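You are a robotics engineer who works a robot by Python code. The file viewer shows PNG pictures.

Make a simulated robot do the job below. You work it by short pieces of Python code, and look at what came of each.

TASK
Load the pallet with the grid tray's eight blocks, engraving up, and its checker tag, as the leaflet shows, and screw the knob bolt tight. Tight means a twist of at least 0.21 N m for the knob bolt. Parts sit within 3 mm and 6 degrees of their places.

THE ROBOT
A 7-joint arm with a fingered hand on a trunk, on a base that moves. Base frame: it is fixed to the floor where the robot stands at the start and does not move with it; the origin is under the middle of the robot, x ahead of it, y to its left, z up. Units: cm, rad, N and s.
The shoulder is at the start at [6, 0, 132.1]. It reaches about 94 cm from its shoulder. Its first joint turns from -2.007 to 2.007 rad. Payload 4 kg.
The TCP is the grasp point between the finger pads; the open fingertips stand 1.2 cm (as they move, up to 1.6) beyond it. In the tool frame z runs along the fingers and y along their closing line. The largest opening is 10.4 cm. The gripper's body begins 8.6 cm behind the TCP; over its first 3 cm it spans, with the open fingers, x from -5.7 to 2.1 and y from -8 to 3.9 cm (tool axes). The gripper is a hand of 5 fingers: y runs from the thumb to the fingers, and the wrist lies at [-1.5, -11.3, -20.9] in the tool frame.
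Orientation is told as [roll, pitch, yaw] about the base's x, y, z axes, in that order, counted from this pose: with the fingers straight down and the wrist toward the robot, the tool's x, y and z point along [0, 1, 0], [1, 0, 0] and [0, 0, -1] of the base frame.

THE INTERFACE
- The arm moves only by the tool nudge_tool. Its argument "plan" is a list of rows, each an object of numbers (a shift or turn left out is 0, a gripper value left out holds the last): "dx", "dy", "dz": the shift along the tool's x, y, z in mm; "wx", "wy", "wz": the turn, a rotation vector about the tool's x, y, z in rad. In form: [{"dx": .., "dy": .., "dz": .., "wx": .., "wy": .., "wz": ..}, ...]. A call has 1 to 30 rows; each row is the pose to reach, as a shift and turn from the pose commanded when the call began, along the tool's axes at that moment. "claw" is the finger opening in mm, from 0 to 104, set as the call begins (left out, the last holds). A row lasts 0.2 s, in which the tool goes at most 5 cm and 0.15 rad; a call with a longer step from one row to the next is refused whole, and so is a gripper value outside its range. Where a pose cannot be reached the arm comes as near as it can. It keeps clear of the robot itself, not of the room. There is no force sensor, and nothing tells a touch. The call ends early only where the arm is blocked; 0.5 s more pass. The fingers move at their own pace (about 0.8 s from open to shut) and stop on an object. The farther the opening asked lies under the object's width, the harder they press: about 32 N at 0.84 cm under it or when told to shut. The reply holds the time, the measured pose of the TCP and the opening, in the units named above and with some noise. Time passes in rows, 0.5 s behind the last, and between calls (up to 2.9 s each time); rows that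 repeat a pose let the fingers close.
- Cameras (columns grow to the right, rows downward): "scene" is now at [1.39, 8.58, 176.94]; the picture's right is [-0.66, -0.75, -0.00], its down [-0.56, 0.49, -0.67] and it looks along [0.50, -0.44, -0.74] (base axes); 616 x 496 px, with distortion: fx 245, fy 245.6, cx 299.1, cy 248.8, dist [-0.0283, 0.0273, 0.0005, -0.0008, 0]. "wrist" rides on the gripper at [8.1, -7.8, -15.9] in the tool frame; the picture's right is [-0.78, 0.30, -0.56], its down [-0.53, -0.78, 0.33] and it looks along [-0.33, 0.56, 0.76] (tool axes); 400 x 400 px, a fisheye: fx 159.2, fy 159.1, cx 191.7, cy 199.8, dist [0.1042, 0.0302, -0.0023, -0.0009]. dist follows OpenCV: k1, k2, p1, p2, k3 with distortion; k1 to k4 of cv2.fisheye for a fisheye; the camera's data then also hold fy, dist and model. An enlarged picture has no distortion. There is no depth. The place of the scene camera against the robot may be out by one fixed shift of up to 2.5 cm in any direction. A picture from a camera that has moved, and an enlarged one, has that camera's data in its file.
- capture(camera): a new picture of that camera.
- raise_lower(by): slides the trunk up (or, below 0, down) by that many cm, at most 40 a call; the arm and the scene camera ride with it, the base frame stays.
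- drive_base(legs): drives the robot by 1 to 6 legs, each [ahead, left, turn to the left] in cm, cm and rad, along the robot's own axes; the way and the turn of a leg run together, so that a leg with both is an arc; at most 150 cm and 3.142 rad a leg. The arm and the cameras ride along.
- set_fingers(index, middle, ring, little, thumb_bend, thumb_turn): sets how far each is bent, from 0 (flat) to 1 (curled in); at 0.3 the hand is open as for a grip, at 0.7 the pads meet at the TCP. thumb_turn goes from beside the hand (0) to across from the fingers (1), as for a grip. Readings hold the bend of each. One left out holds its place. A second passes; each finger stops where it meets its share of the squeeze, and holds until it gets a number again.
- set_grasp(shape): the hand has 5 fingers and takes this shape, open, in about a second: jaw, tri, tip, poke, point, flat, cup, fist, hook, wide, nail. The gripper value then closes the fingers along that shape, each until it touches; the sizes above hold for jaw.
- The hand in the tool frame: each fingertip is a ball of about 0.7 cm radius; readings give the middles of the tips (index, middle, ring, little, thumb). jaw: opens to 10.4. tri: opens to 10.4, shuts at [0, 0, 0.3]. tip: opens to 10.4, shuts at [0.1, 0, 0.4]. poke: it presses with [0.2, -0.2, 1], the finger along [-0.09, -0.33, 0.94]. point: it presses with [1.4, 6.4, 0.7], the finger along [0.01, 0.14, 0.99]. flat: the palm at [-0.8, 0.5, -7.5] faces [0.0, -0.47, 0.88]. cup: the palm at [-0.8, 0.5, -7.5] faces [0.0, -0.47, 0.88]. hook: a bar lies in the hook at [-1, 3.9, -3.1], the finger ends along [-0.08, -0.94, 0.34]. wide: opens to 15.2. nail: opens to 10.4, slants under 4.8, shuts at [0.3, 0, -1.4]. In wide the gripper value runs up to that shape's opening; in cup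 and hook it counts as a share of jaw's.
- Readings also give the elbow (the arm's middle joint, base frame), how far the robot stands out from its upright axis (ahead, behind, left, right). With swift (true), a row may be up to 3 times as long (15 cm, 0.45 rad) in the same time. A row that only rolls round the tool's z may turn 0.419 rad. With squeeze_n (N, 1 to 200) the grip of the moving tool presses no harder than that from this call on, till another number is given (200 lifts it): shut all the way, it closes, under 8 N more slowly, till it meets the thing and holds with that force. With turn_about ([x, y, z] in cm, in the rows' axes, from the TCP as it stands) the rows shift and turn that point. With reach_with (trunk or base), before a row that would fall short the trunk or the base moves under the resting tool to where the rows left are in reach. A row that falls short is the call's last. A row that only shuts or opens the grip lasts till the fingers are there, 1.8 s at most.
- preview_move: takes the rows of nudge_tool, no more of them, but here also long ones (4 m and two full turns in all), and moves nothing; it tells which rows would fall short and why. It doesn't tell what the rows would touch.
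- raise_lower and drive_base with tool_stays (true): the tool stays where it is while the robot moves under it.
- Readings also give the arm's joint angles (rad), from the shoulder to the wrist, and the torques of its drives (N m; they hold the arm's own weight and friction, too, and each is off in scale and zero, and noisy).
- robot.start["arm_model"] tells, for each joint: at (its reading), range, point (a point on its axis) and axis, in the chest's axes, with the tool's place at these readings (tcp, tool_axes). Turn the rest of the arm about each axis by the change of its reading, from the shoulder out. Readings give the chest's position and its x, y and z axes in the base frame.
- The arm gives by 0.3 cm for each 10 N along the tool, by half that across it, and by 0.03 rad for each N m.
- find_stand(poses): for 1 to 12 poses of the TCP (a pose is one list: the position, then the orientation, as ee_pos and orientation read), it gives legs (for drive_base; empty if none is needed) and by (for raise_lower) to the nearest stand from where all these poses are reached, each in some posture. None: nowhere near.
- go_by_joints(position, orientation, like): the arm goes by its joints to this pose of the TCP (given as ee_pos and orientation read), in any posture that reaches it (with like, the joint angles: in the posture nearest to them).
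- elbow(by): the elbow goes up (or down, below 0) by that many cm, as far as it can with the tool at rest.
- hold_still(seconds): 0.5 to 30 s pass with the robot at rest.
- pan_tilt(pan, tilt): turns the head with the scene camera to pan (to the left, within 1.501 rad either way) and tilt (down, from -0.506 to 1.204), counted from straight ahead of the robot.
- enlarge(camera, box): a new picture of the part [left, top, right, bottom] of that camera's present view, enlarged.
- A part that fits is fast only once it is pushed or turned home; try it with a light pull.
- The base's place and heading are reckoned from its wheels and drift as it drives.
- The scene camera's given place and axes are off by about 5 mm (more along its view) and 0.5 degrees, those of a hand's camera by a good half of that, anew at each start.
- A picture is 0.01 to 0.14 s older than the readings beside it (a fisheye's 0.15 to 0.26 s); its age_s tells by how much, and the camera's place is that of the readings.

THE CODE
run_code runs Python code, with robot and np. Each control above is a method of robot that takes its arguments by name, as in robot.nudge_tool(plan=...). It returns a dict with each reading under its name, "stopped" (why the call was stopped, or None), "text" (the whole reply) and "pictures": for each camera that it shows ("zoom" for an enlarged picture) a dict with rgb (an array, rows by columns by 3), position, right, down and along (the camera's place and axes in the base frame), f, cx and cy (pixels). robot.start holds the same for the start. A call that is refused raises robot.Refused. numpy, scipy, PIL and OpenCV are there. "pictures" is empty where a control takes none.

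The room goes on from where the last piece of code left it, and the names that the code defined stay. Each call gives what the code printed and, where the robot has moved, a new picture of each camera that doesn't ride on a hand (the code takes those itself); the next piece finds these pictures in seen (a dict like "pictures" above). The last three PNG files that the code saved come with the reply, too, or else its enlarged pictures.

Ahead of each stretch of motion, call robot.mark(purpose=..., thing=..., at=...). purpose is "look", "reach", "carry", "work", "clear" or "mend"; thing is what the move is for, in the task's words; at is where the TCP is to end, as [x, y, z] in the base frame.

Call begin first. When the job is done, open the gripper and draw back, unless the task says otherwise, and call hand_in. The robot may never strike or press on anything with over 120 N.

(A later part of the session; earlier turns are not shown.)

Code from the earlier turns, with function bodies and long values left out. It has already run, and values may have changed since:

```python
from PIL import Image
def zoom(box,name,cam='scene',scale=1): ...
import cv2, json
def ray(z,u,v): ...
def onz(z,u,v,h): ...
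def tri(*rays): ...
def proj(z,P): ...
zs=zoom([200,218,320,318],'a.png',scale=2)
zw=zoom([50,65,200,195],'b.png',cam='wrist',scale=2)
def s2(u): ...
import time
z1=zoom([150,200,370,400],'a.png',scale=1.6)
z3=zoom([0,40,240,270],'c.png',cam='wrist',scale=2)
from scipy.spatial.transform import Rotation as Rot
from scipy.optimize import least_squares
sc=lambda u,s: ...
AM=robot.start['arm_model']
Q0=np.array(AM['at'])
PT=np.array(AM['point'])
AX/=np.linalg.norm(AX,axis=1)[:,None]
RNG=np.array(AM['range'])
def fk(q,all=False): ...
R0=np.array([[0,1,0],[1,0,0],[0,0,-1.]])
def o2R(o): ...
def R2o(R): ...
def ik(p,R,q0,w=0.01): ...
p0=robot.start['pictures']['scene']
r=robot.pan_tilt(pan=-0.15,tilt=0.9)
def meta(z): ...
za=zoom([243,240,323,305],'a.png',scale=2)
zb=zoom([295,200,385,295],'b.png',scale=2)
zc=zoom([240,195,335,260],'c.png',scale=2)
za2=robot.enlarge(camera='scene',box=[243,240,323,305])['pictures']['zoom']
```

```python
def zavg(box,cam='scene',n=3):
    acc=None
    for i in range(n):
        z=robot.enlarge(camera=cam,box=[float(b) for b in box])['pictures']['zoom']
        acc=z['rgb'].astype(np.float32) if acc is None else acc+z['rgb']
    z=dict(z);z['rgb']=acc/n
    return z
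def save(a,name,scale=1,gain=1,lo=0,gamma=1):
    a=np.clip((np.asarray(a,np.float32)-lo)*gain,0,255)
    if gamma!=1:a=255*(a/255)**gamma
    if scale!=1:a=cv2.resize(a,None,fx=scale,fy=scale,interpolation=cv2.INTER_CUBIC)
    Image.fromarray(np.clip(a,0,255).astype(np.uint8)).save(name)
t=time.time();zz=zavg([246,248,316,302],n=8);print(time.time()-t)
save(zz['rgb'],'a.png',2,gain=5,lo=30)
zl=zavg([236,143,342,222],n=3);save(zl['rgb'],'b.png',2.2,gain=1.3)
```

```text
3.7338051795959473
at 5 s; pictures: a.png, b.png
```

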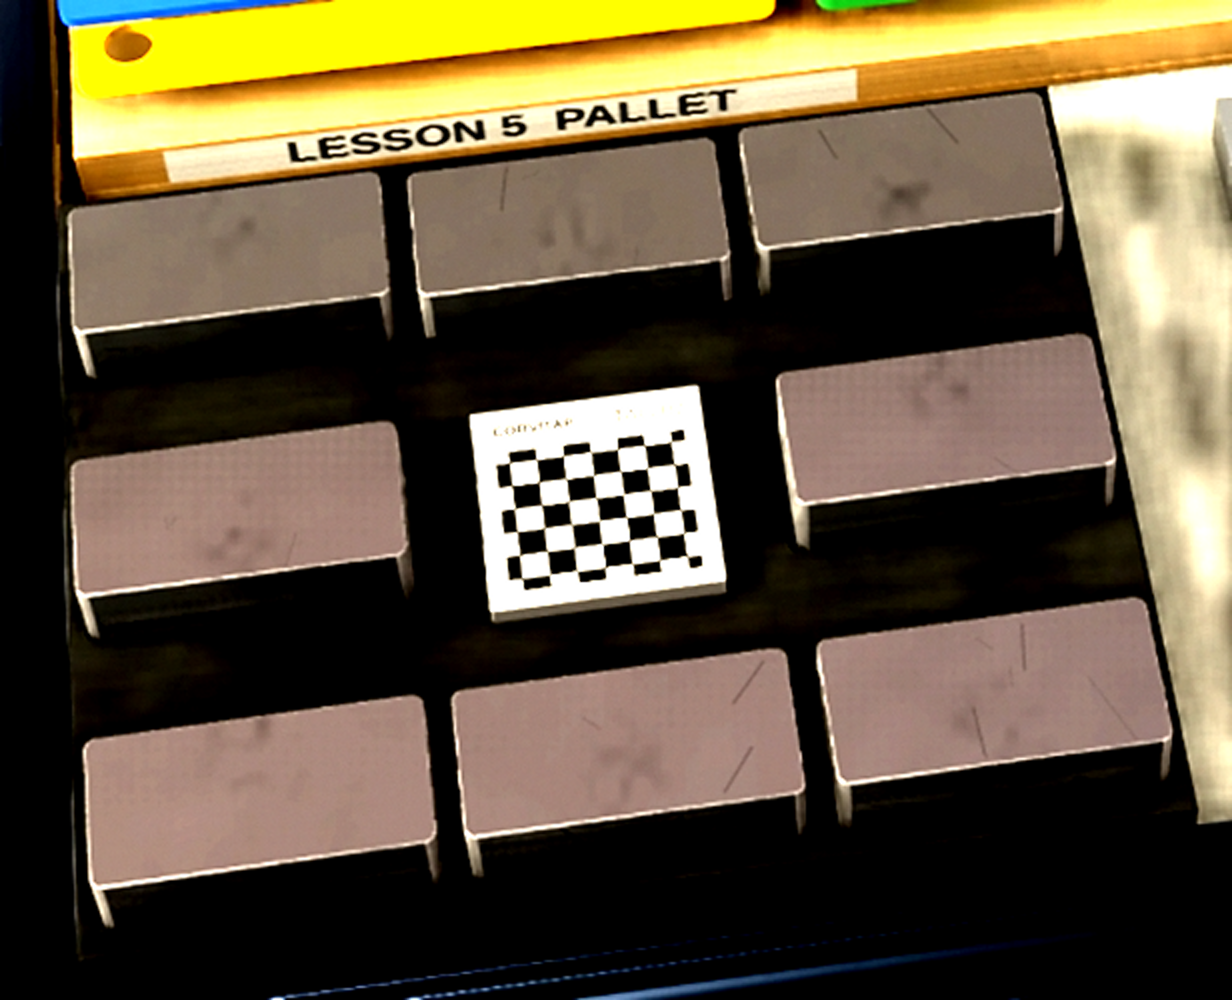

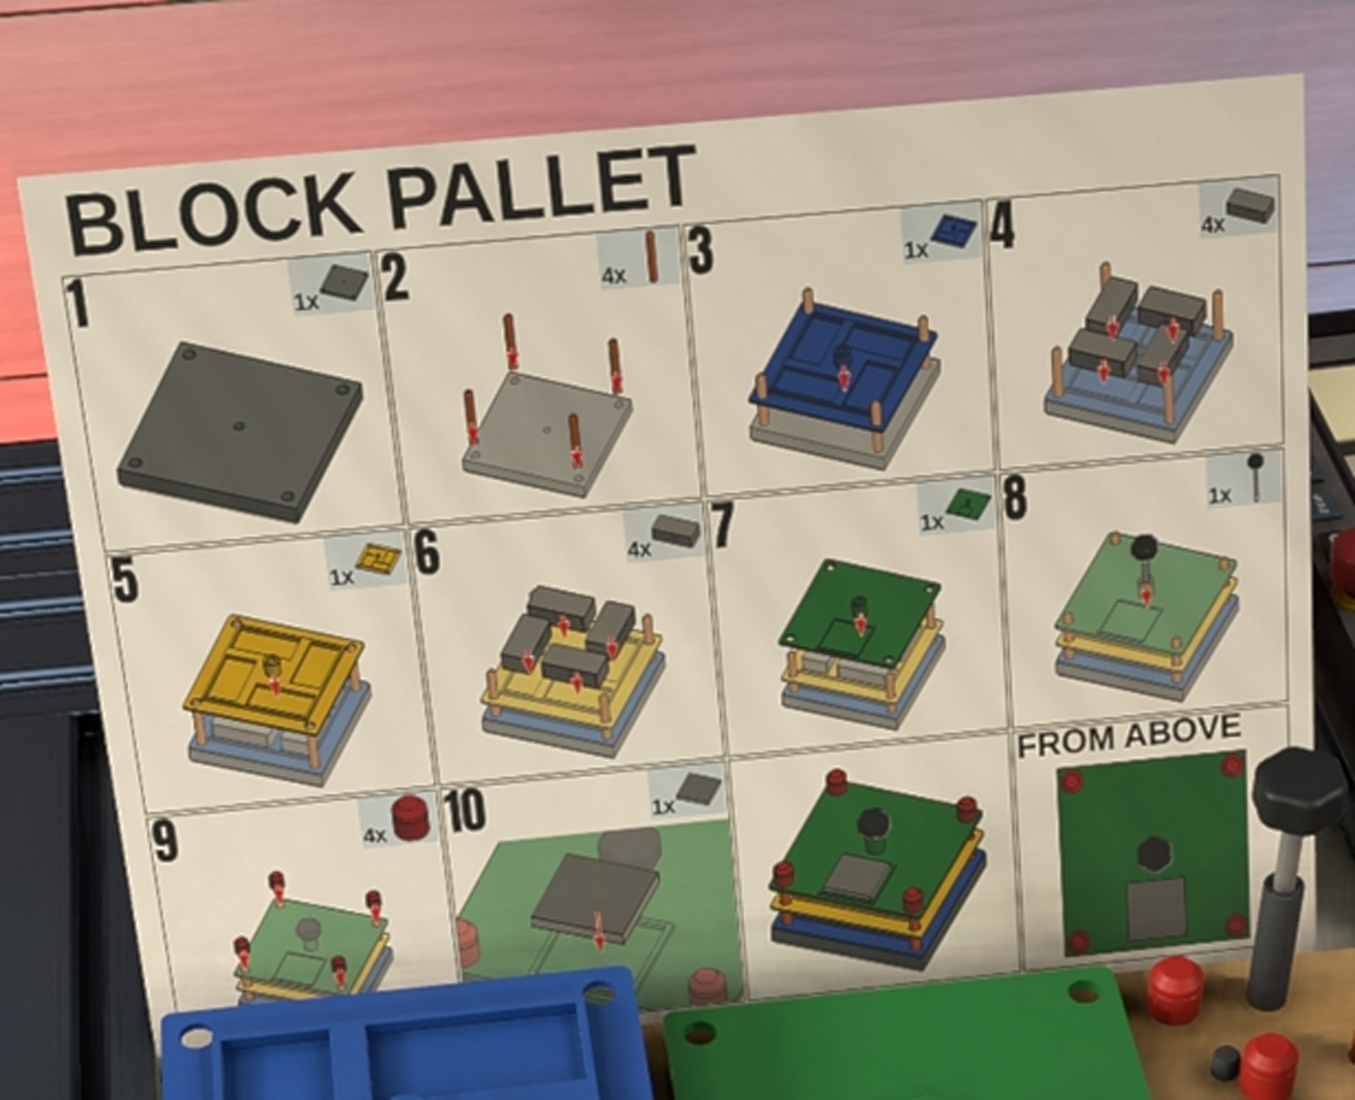

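```python
zz=zavg([246,248,316,302],n=20)
g=zz['rgb'].mean(2)
save(g,'a.png',2,gain=7,lo=12)
hp=g-cv2.medianBlur(g.astype(np.uint8),21)
save(hp*25+128,'b.png',2)
```

```text
at 5 s; pictures: a.png, b.png
```

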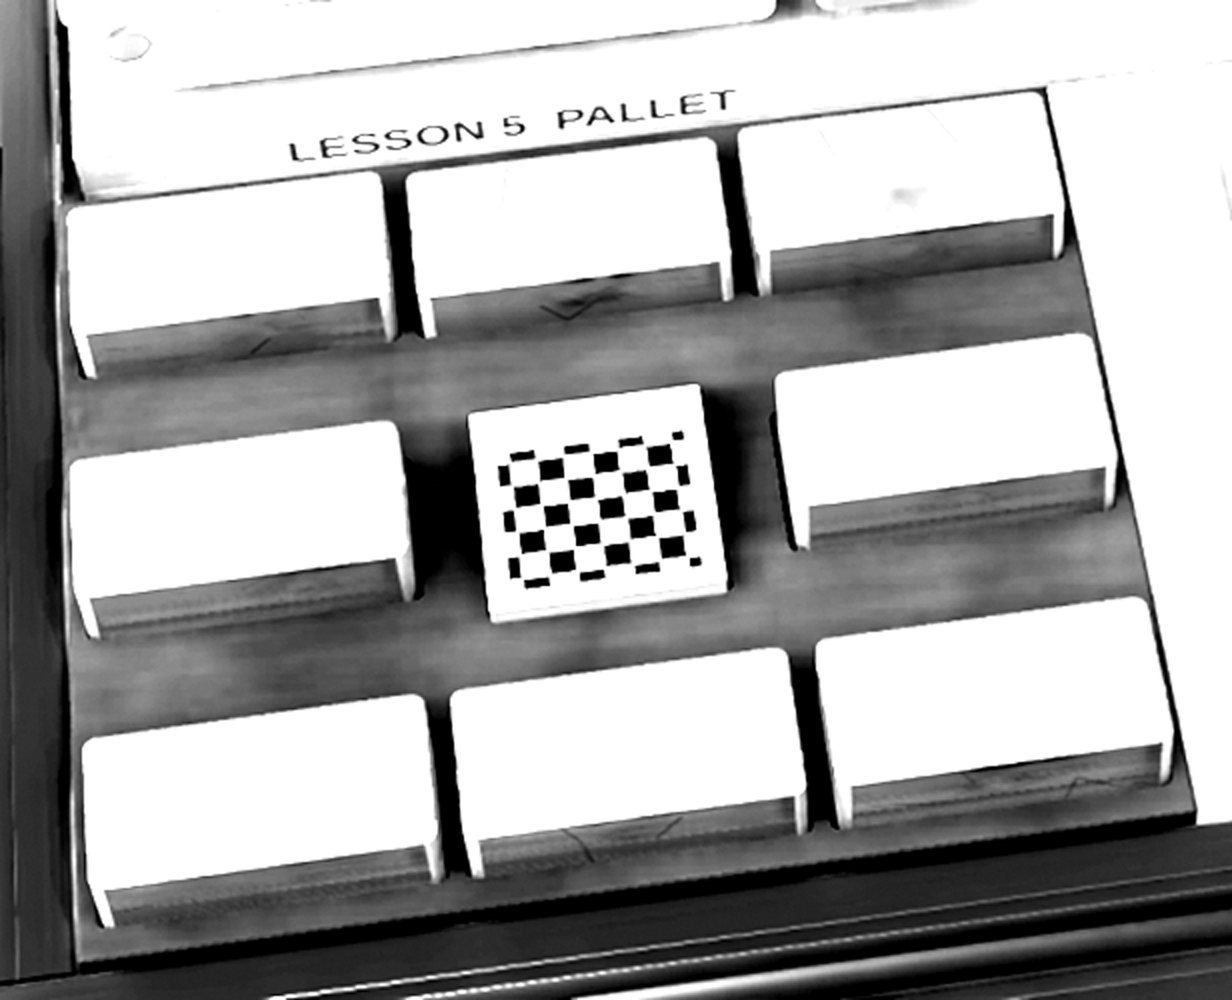

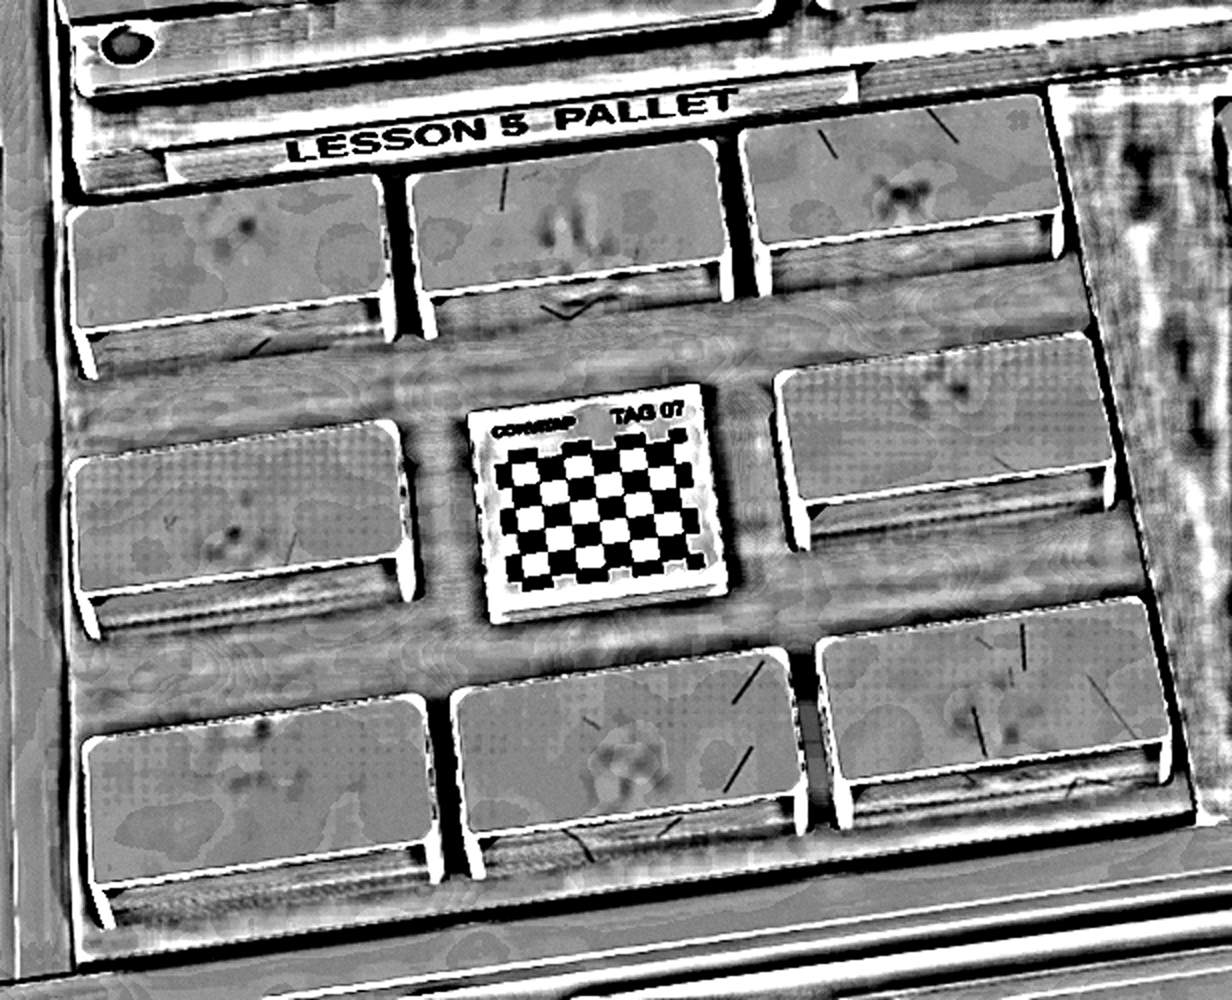

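```python
for i in range(2):
    r=robot.capture(camera='wrist');print(r['text']);print({k:v for k,v in r.items() if k not in('pictures','text')});print(meta(r['pictures']['wrist']))
r=robot.preview_move(plan=[{'dx':300,'dy':300,'dz':0}]);print(r)
import os;print(os.listdir('.'))
```

```text
taken
{'stopped': None, 'taken': ''}
{'position': array([ 15.73, -54.55, 124.61]), 'right': array([ 0.0954, -0.8265,  0.5549]), 'down': array([-0.8845, -0.3262, -0.3338]), 'along': array([ 0.4568, -0.459 , -0.762 ]), 'f': np.float64(159.2), 'cx': np.float64(191.7), 'cy': np.float64(199.8), 'fy': np.float64(159.1), 'dist': array([ 0.1042,  0.0302, -0.0023, -0.0009]), 'model': 'fisheye', 'age_s': np.float64(0.229)}
taken
{'stopped': None, 'taken': ''}
{'position': array([ 15.73, -54.55, 124.61]), 'right': array([ 0.0954, -0.8265,  0.5549]), 'down': array([-0.8845, -0.3262, -0.3338]), 'along': array([ 0.4568, -0.459 , -0.762 ]), 'f': np.float64(159.2), 'cx': np.float64(191.7), 'cy': np.float64(199.8), 'fy': np.float64(159.1), 'dist': array([ 0.1042,  0.0302, -0.0023, -0.0009]), 'model': 'fisheye', 'age_s': np.float64(0.229)}
{'stopped': None, 'text': 'every row is in reach\nfingertips at the last pose, as now bent (base frame): [[63.6, -43.2, 108.5], [63.3, -44.9, 108.4], [62.9, -46.5, 108.8], [62.3, -47.9, 110.6], [52.1, -40.9, 108.6]]', 'every row is in reach': '', 'fingertips at the last pose, as now bent (base frame)': [[63.6, -43.2, 108.5], [63.3, -44.9, 108.4], [62.9, -46.5, 108.8], [62.3, -47.9, 110.6], [52.1, -40.9, 108.6]], 'pictures': {}}
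['now.json', '.link', '.new', 'a.png', '.mark', 'c.png', '.shown', 'printed.txt', 'pics', 'b.png']
at 5 s; pictures: scene
```

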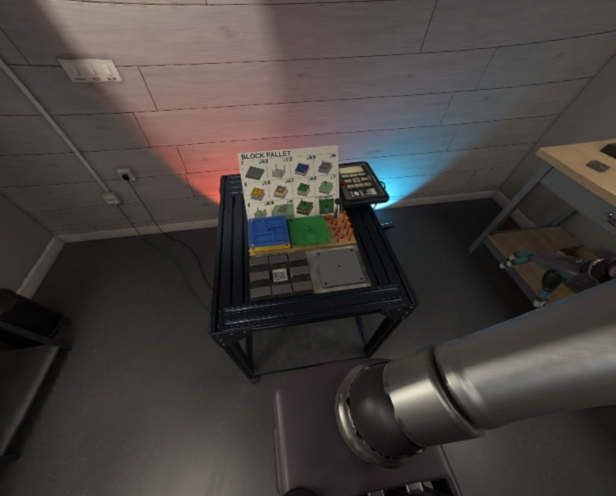

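```python
from scipy import ndimage as ndi
def rawcam(cam):
    return robot.capture(camera=cam)['pictures'][cam]
def mosaic(cam,box,mag=6,n=2):
    """several sharp tiles of one still view, kept as a list"""
    W,H=(616,496) if cam=='scene' else (400,400)
    tw,th=W/mag,H/mag
    l,t,r_,b=box
    nx=max(1,int(np.ceil((r_-l-tw)/(tw*0.8)))+1);ny=max(1,int(np.ceil((b-t-th)/(th*0.8)))+1)
    xs=np.linspace(l,r_-tw,nx) if nx>1 else [(l+r_-tw)/2]
    ys=np.linspace(t,b-th,ny) if ny>1 else [(t+b-th)/2]
    T=[]
    for y in ys:
        for x in xs:
            x=min(max(x,0),W-tw);y=min(max(y,0),H-th)
            try: T.append(zavg([x,y,x+tw,y+th],cam,n))
            except robot.Refused as e: print('refused',x,y,e)
    return T
class View:
    def __init__(s,cam,tiles):
        s.cam=cam;s.T=tiles;z=tiles[0]
        s.p0=np.array(z['position'],float);Rm=np.array([z['right'],z['down'],z['along']],float).T
        s.R0=Rot.from_matrix(Rm).as_matrix();s.p=s.p0.copy();s.R=s.R0.copy()
    def cam_xyz(s,P): return (np.asarray(P,float)-s.p)@s.R
    def sample_n(s,c):
        sh=c.shape[:-1];c=c.reshape(-1,3);zc=np.where(c[:,2]>1e-6,c[:,2],1e-6)
        a=c[:,0]/zc;b=c[:,1]/zc
        best=np.full(len(c),-1.0);out=np.zeros((len(c),3),np.float32)
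        for z in s.T:
            H,W=z['rgb'].shape[:2];u=z['f']*a+z['cx'];v=z['f']*b+z['cy']
            m=np.minimum(np.minimum(u,W-1-u),np.minimum(v,H-1-v))
            sco=np.where(m>1,z['f']*np.minimum(m,12)+m*0.01,-1)
            k=sco>best
            if k.any():
                for ch in range(3): out[k,ch]=ndi.map_coordinates(z['rgb'][...,ch],[v[k],u[k]],order=1)
                best[k]=sco[k]
        return out.reshape(*sh,3),(best>0).reshape(sh)
    def sample(s,P): return s.sample_n(s.cam_xyz(P))
    def ray_to(s,P):
        c=s.cam_xyz(P);return c/np.linalg.norm(c)
    def onz(s,c,h):
        d=s.R@c;return s.p+d*(h-s.p[2])/d[2]
PSI=-0.245;ORG=np.array([56.3,-32.4,0.])
def Wd(u,v,z=0):
    u,v,z=np.broadcast_arrays(u,v,z)
    return np.stack([ORG[0]+u*np.cos(PSI)-v*np.sin(PSI),ORG[1]+u*np.sin(PSI)+v*np.cos(PSI),z+0.0],-1)
def toW(P):
    P=np.asarray(P,float);d=P-ORG
    return np.stack([d[...,0]*np.cos(PSI)+d[...,1]*np.sin(PSI),-d[...,0]*np.sin(PSI)+d[...,1]*np.cos(PSI),P[...,2]],-1)
def ortho(V,u0,u1,v0,v1,h,ppc=30,grid=1,gain=1.5,name=None,marks=None):
    us=u1-(np.arange(int((u1-u0)*ppc))+0.5)/ppc;vs=v1-(np.arange(int((v1-v0)*ppc))+0.5)/ppc
    U,Vv=np.meshgrid(us,vs,indexing='ij');im,ok=V.sample(Wd(U,Vv,h))
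    im=np.clip(im*gain,0,255).astype(np.uint8).copy()
    if grid:
        for u in np.arange(np.ceil(u0/grid)*grid,u1,grid):
            y=int((u1-u)*ppc);cv2.line(im,(0,y),(8,y),(255,255,0),1);cv2.putText(im,'%g'%u,(10,y+4),0,0.4,(255,255,0),1)
            for v in np.arange(np.ceil(v0/grid)*grid,v1,grid): cv2.circle(im,(int((v1-v)*ppc),y),1,(255,255,0),-1)
        for v in np.arange(np.ceil(v0/grid)*grid,v1,grid):
            x=int((v1-v)*ppc);cv2.putText(im,'%g'%v,(x-6,12),0,0.4,(255,255,0),1)
    for m in (marks or []):
        m=np.atleast_2d(m);pts=np.c_[(v1-m[:,1])*ppc-0.5,(u1-m[:,0])*ppc-0.5]
        for q in pts: cv2.circle(im,(int(round(q[0]*16)),int(round(q[1]*16))),12,(0,255,255),-1,cv2.LINE_AA,4)
    if name: Image.fromarray(im).save(name)
    return im
SV0=View('scene',mosaic('scene',[238,190,380,305],n=4));print(len(SV0.T))
w=rawcam('wrist');print(proj(w,Wd(np.array([-10,-10,30,30]),np.array([-10,35,35,-10]),88)))
ortho(SV0,-12,32,-14,38,88.1,ppc=24,grid=2,name='a.png');
```

```text
4
[[ 74.38057367 130.031165  ]
 [-32.13609143  56.20179058]
 [ 65.12617682  26.6475097 ]
 [147.44485413  80.68241558]]
at 5 s; pictures: a.png
```

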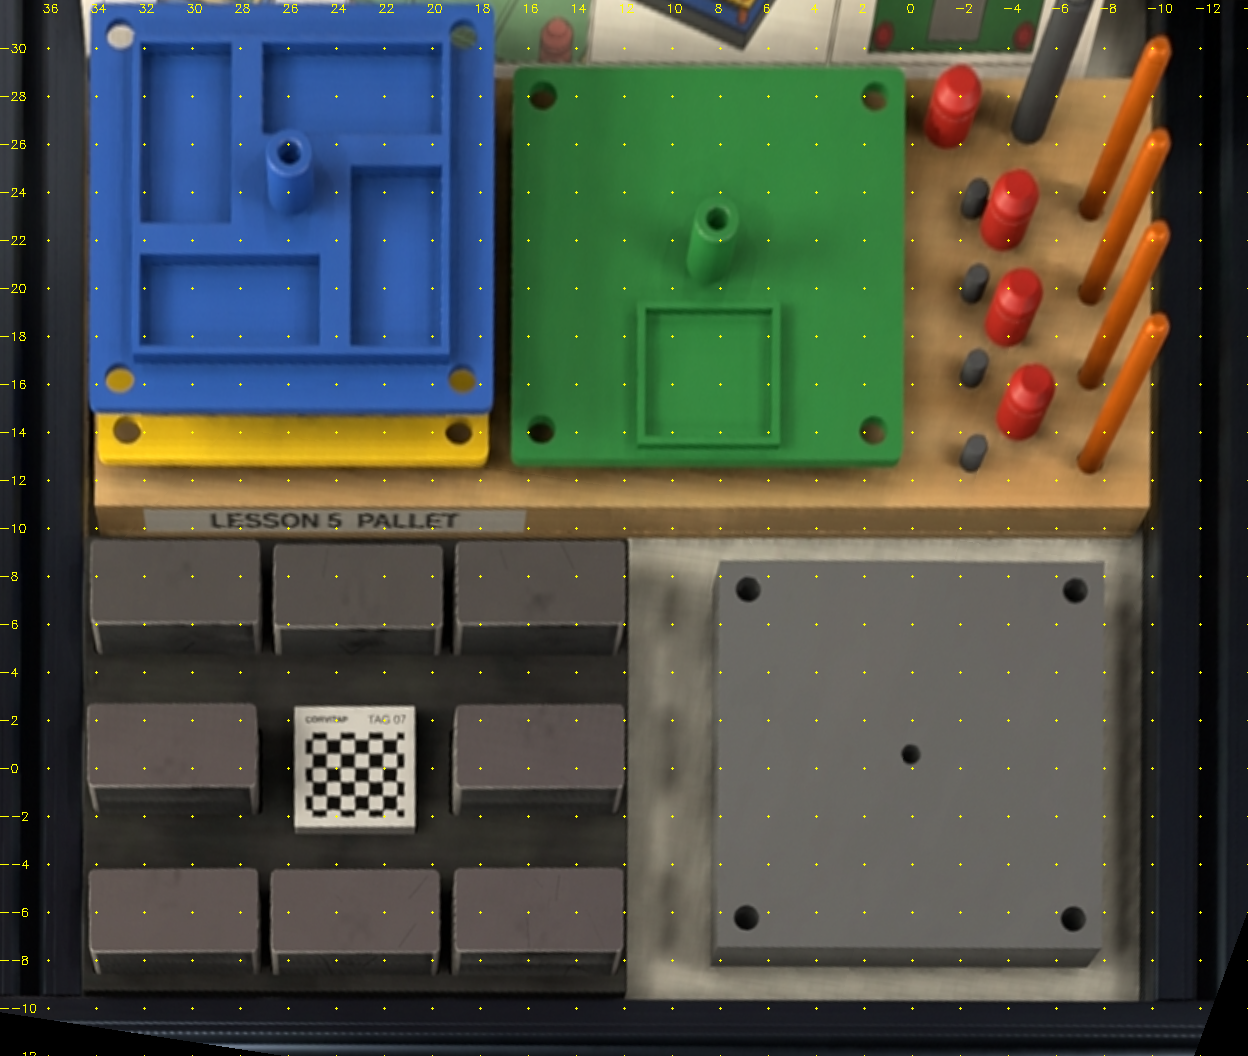

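```python
def wview(P,n=1,mag=4,pad=4):
    w=rawcam('wrist');q=proj(w,np.asarray(P).reshape(-1,3))
    q=np.clip(q,2,398)
    box=[q[:,0].min()-pad,q[:,1].min()-pad,q[:,0].max()+pad,q[:,1].max()+pad]
    return View('wrist',mosaic('wrist',box,mag,n))
WV0=wview(Wd(np.array([-8,-8,28,28,10]),np.array([-9,20,20,-9,20]),90),n=2,mag=6);print(len(WV0.T),[z['f'] for z in WV0.T])
ortho(WV0,-12,32,-14,38,88.1,ppc=20,grid=2,name='a.png')
robot.mark(purpose='reach',thing='first rod',at=[66.4,-42.7,93.5])
r=robot.set_grasp(shape='tri');print(r['text'])
z=zoom([490,235,610,325],'b.png',scale=1.6)
z=zoom([150,150,280,300],'c.png',cam='wrist',scale=2)
```

```text
6 [295.6, 263.2, 464.1, 258.5, 250.8, 548.6]
time: 5.7
ee_pos: [21.49, -64.23, 108.55]
orientation: [0.001, 0.001, -0.248]
width: 10.2
shape: tri
bend: [0.31, 0.3, 0.93, 0.92, 0.3, 0.97]
fingertips: [[0.85, 5.82, 0.27], [-0.88, 5.87, 0.36], [-2.49, -0.69, -5.14], [-3.64, -0.89, -5.5], [-0.02, -5.94, 0.13]]
joint angles: [1.482, 0.7, 0.166, 1.466, 0.661, 0.949, -1.747]
joint torques: [-0.62, -17.54, 0.86, -7.91, 0.28, 0.22, 0.04]
elbow: [8.75, -33.65, 149.06]
trunk travel left (down, up): [-80.1, 18.9]
robot x, y, heading: [6.79, -9.39, -0.246]
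stands out: [35.2, 27.6, 27.6, 55.6]
chest position: [6.69, -10.11, 122.28]
chest axes: [[0.9694, -0.2455, -0.0003], [0.2455, 0.9694, 0.0011], [0.0, -0.0012, 1.0]]
head pan, tilt: [-0.148, 0.899]
at 6 s; pictures: scene, a.png, b.png, c.png
```

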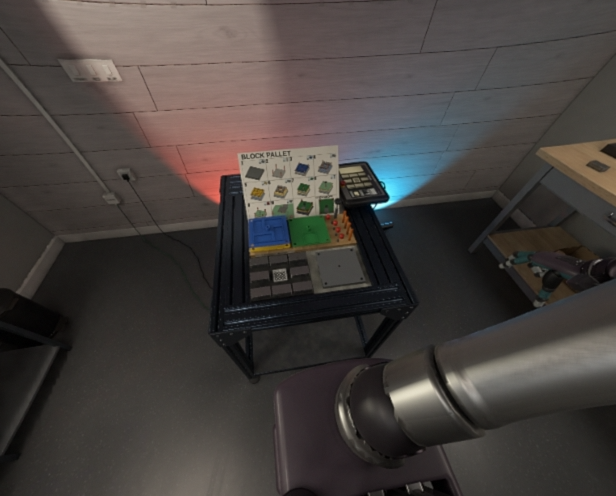

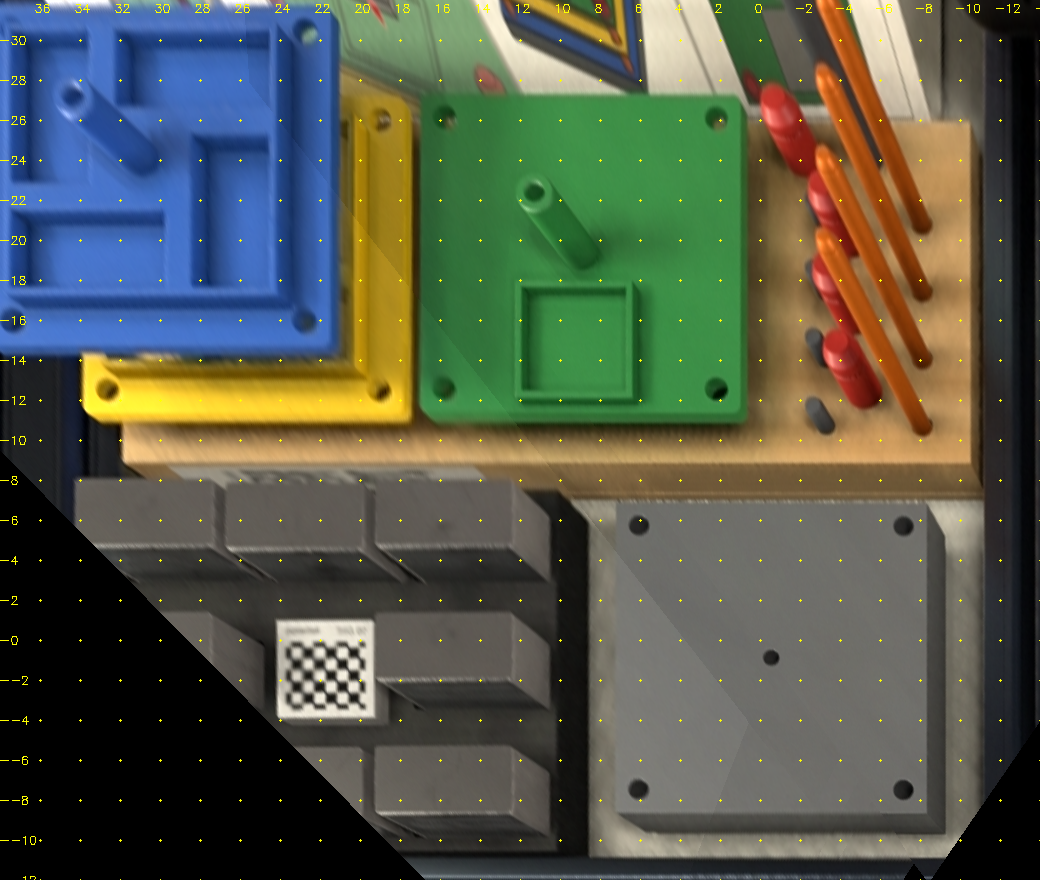

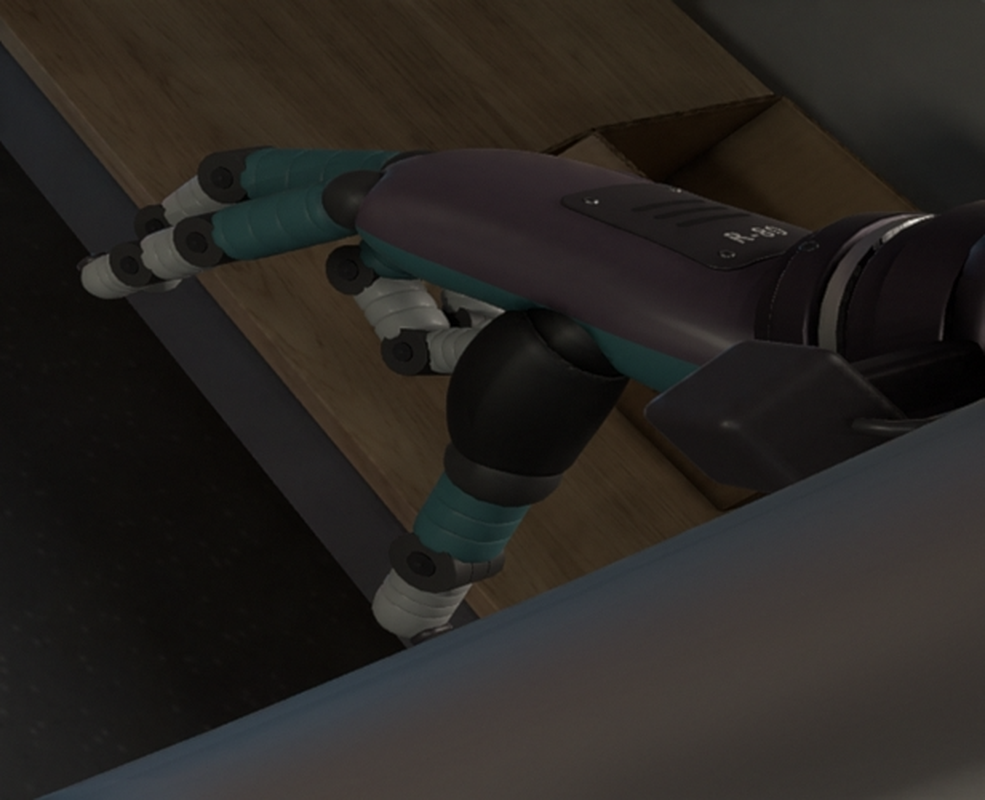

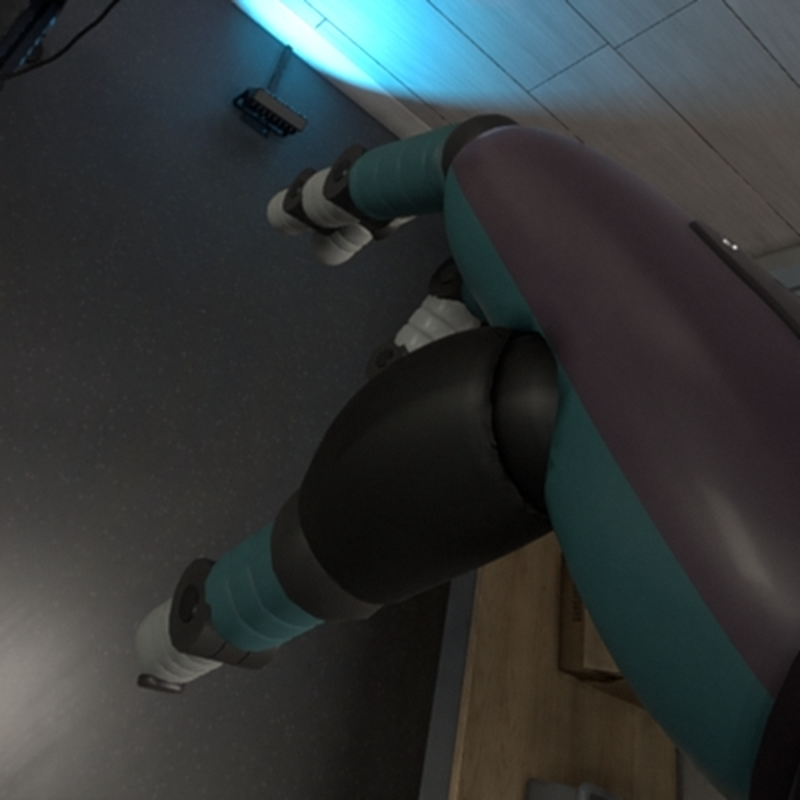

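```python
from scipy.spatial.transform import Slerp
def RY(yaw_deg): return o2R([0,0,PSI+np.radians(yaw_deg)])
class St: pass
G=St();G.P=np.array(r['ee_pos'],float);G.R=o2R([0,0,-0.247]);G.last=r;G.log=[]
def path_rows(wps,acc=1.6,wmax=0.125):
    """wps: (P,R,speed cm/row,blend cm); returns list of (P,R) sampled each row"""
    Ps=[G.P]+[np.array(w[0],float) for w in wps];Rs=[G.R]+[w[1] for w in wps]
    rv=[np.zeros(3)]
    for i in range(1,len(Rs)): rv.append(Rot.from_matrix(Rs[i]@G.R.T).as_rotvec())
    for i in range(1,len(rv)):
        n=np.linalg.norm(rv[i])
        if n>1e-6:
            alt=rv[i]*(n-2*np.pi)/n
            if np.linalg.norm(alt-rv[i-1])<np.linalg.norm(rv[i]-rv[i-1]): rv[i]=alt
    K=4.0/wmax
    X=np.array([np.r_[p,K*v] for p,v in zip(Ps,rv)])
    L=lambda d:np.maximum(np.linalg.norm(d[...,:3],axis=-1),np.linalg.norm(d[...,3:],axis=-1))
    pts=[X[0]];sp=[wps[0][2]];cur=X[0]
    for i in range(1,len(X)):
        w=wps[i-1];b=w[3] if len(w)>3 and i<len(X)-1 else 0
        if b>0:
            l1=L(X[i]-X[i-1]);l2=L(X[i+1]-X[i])
            p1=max(np.linalg.norm((X[i]-X[i-1])[:3]),1e-6);p2=max(np.linalg.norm((X[i+1]-X[i])[:3]),1e-6)
            a=X[i]+(X[i-1]-X[i])*min(b/p1,0.5 if i>1 else 0.9);c=X[i]+(X[i+1]-X[i])*min(b/p2,0.5 if i<len(X)-2 else 0.9)
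        else: a=X[i]
        for t in np.linspace(0,1,60)[1:]: pts.append(cur+(a-cur)*t);sp.append(w[2])
        cur=a
        if b>0:
            for t in np.linspace(0,1,40)[1:]:
                pts.append((1-t)**2*a+2*t*(1-t)*X[i]+t*t*c);sp.append(w[2]*(1-t)+wps[i][2]*t)
            cur=c
    pts=np.array(pts);v=np.array(sp,float);ds=np.maximum(L(np.diff(pts,axis=0)),1e-9)
    v[0]=min(v[0],0.6);v[-1]=min(v[-1],0.4)
    for i in range(1,len(v)): v[i]=min(v[i],np.sqrt(v[i-1]**2+2*acc*ds[i-1]))
    for i in range(len(v)-2,-1,-1): v[i]=min(v[i],np.sqrt(v[i+1]**2+2*acc*ds[i]))
    T=np.r_[0,np.cumsum(ds/(0.5*(v[1:]+v[:-1])))];n=max(1,int(np.ceil(T[-1]-0.05)))
    out=[]
    for t in np.linspace(0,T[-1],n+1)[1:]:
        x=np.array([np.interp(t,T,pts[:,k]) for k in range(6)])
        out.append((x[:3],Rot.from_rotvec(x[3:]/K).as_matrix()@G.R))
    return out
def to_plan(poses):
    pl=[]
    for P,R in poses:
        d=G.R.T@(P-G.P)*10;w=Rot.from_matrix(G.R.T@R).as_rotvec()
        pl.append(dict(zip(['dx','dy','dz','wx','wy','wz'],[round(float(x),5) for x in np.r_[d,w]])))
    return pl
def report(r,full=False):
    P=np.array(r['ee_pos']);e=Rot.from_matrix(o2R(r['orientation'])@G.R.T).as_rotvec()
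    print('t',r['time'],'W',toW(P).round(2),'read-cmd(W)',(toW(P)-toW(G.P)).round(2),'rot',e.round(3),'w',r['width'],'stopped',r['stopped'])
    print('  tips',[r['fingertips'][i] for i in (0,1,4)],'q',r['joint angles'],'chest z',r['chest position'][2])
    if full: print(r['text'])
def send(poses,**kw):
    r=robot.nudge_tool(plan=to_plan(poses),**kw)
    G.last=r;G.P,G.R=np.array(poses[-1][0],float),poses[-1][1]
    G.log.append((G.P.copy(),G.R.copy(),{k:v for k,v in r.items() if k!='pictures'}))
    report(r,full=bool(r['stopped']) or 'short' in r['text'] or 'blocked' in r['text'])
    return r
def go(wps,hold=0,preview=False,**kw):
    poses=path_rows(wps);poses+= [poses[-1]]*hold
    assert len(poses)<=30,len(poses)
    pv=robot.preview_move(plan=to_plan(poses))
    if preview or 'every row is in reach' not in pv['text']:
        print(len(poses),'rows;',pv['text']);return None
    return send(poses,**kw)
print(toW(G.P))
go([(Wd(-2,-14,103),RY(25),4)],preview=True)
go([(Wd(-2,-14,103),RY(25),4,5),(Wd(12.5,-7.5,99),RY(45),4),(Wd(12.5,-7.5,91),RY(45),4)],preview=True)
```

```text
[-26.04991246 -39.32285672 108.55      ]
11 rows; every row is in reach
fingertips at the last pose, as now bent (base frame): [[56.5, -43.5, 102.9], [56.9, -45.1, 102.8], [50.7, -47.9, 108.4], [50.7, -49.1, 108.7], [45.1, -46.5, 103.0]]
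17 rows; every row is in reach
fingertips at the last pose, as now bent (base frame): [[71.1, -38.9, 90.9], [72.1, -40.3, 90.8], [67.2, -45.1, 96.4], [67.6, -46.1, 96.7], [61.5, -45.6, 91.0]]
at 6 s; pictures: scene
```

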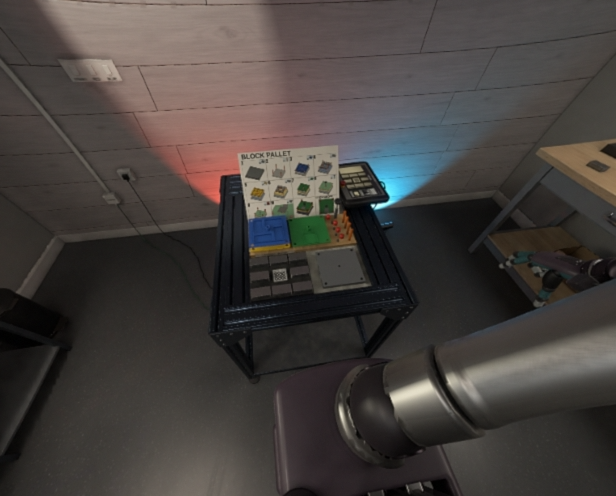

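```python
robot.mark(purpose='reach',thing='first rod',at=Wd(11.5,-7.8,91).round(1).tolist())
r=go([(Wd(-1,-12,100),RY(25),4)],claw=22)
w=rawcam('wrist');save(w['rgb'],'a.png',2,gain=1.3);print(meta(w))
WV1=wview(Wd(np.array([-8,-8,28,28,10,0]),np.array([-9,26,18,-9,26,26]),87),n=1,mag=4);print(len(WV1.T),[z['f'] for z in WV1.T])
WV1.cmd=(G.P.copy(),G.R.copy());WV1.read=r
ortho(WV1,-12,32,-14,38,86.3,ppc=22,grid=2,name='b.png');
```

```text
t 9.3 W [ -1.13 -11.73 100.26] read-cmd(W) [-0.13  0.27  0.26] rot [ 0.006  0.003 -0.004] w 2.17 stopped None
  tips [[0.93, 1.81, 0.37], [-0.88, 1.79, 0.37], [0.08, -1.93, 0.35]] q [0.942, 0.778, 0.401, 1.709, 0.668, 0.496, -1.686] chest z 122.14
{'position': array([ 43.19, -37.09, 116.15]), 'right': array([ 0.4363, -0.7109,  0.5516]), 'down': array([-0.6639, -0.6681, -0.336 ]), 'along': array([ 0.6073, -0.2196, -0.7635]), 'f': np.float64(159.2), 'cx': np.float64(191.7), 'cy': np.float64(199.8), 'fy': np.float64(159.1), 'dist': array([ 0.1042,  0.0302, -0.0023, -0.0009]), 'model': 'fisheye', 'age_s': np.float64(0.22)}
6 [339.3, 470.4, 531.0, 397.1, 524.5, 594.5]
at 9 s; pictures: scene, a.png, b.png
```

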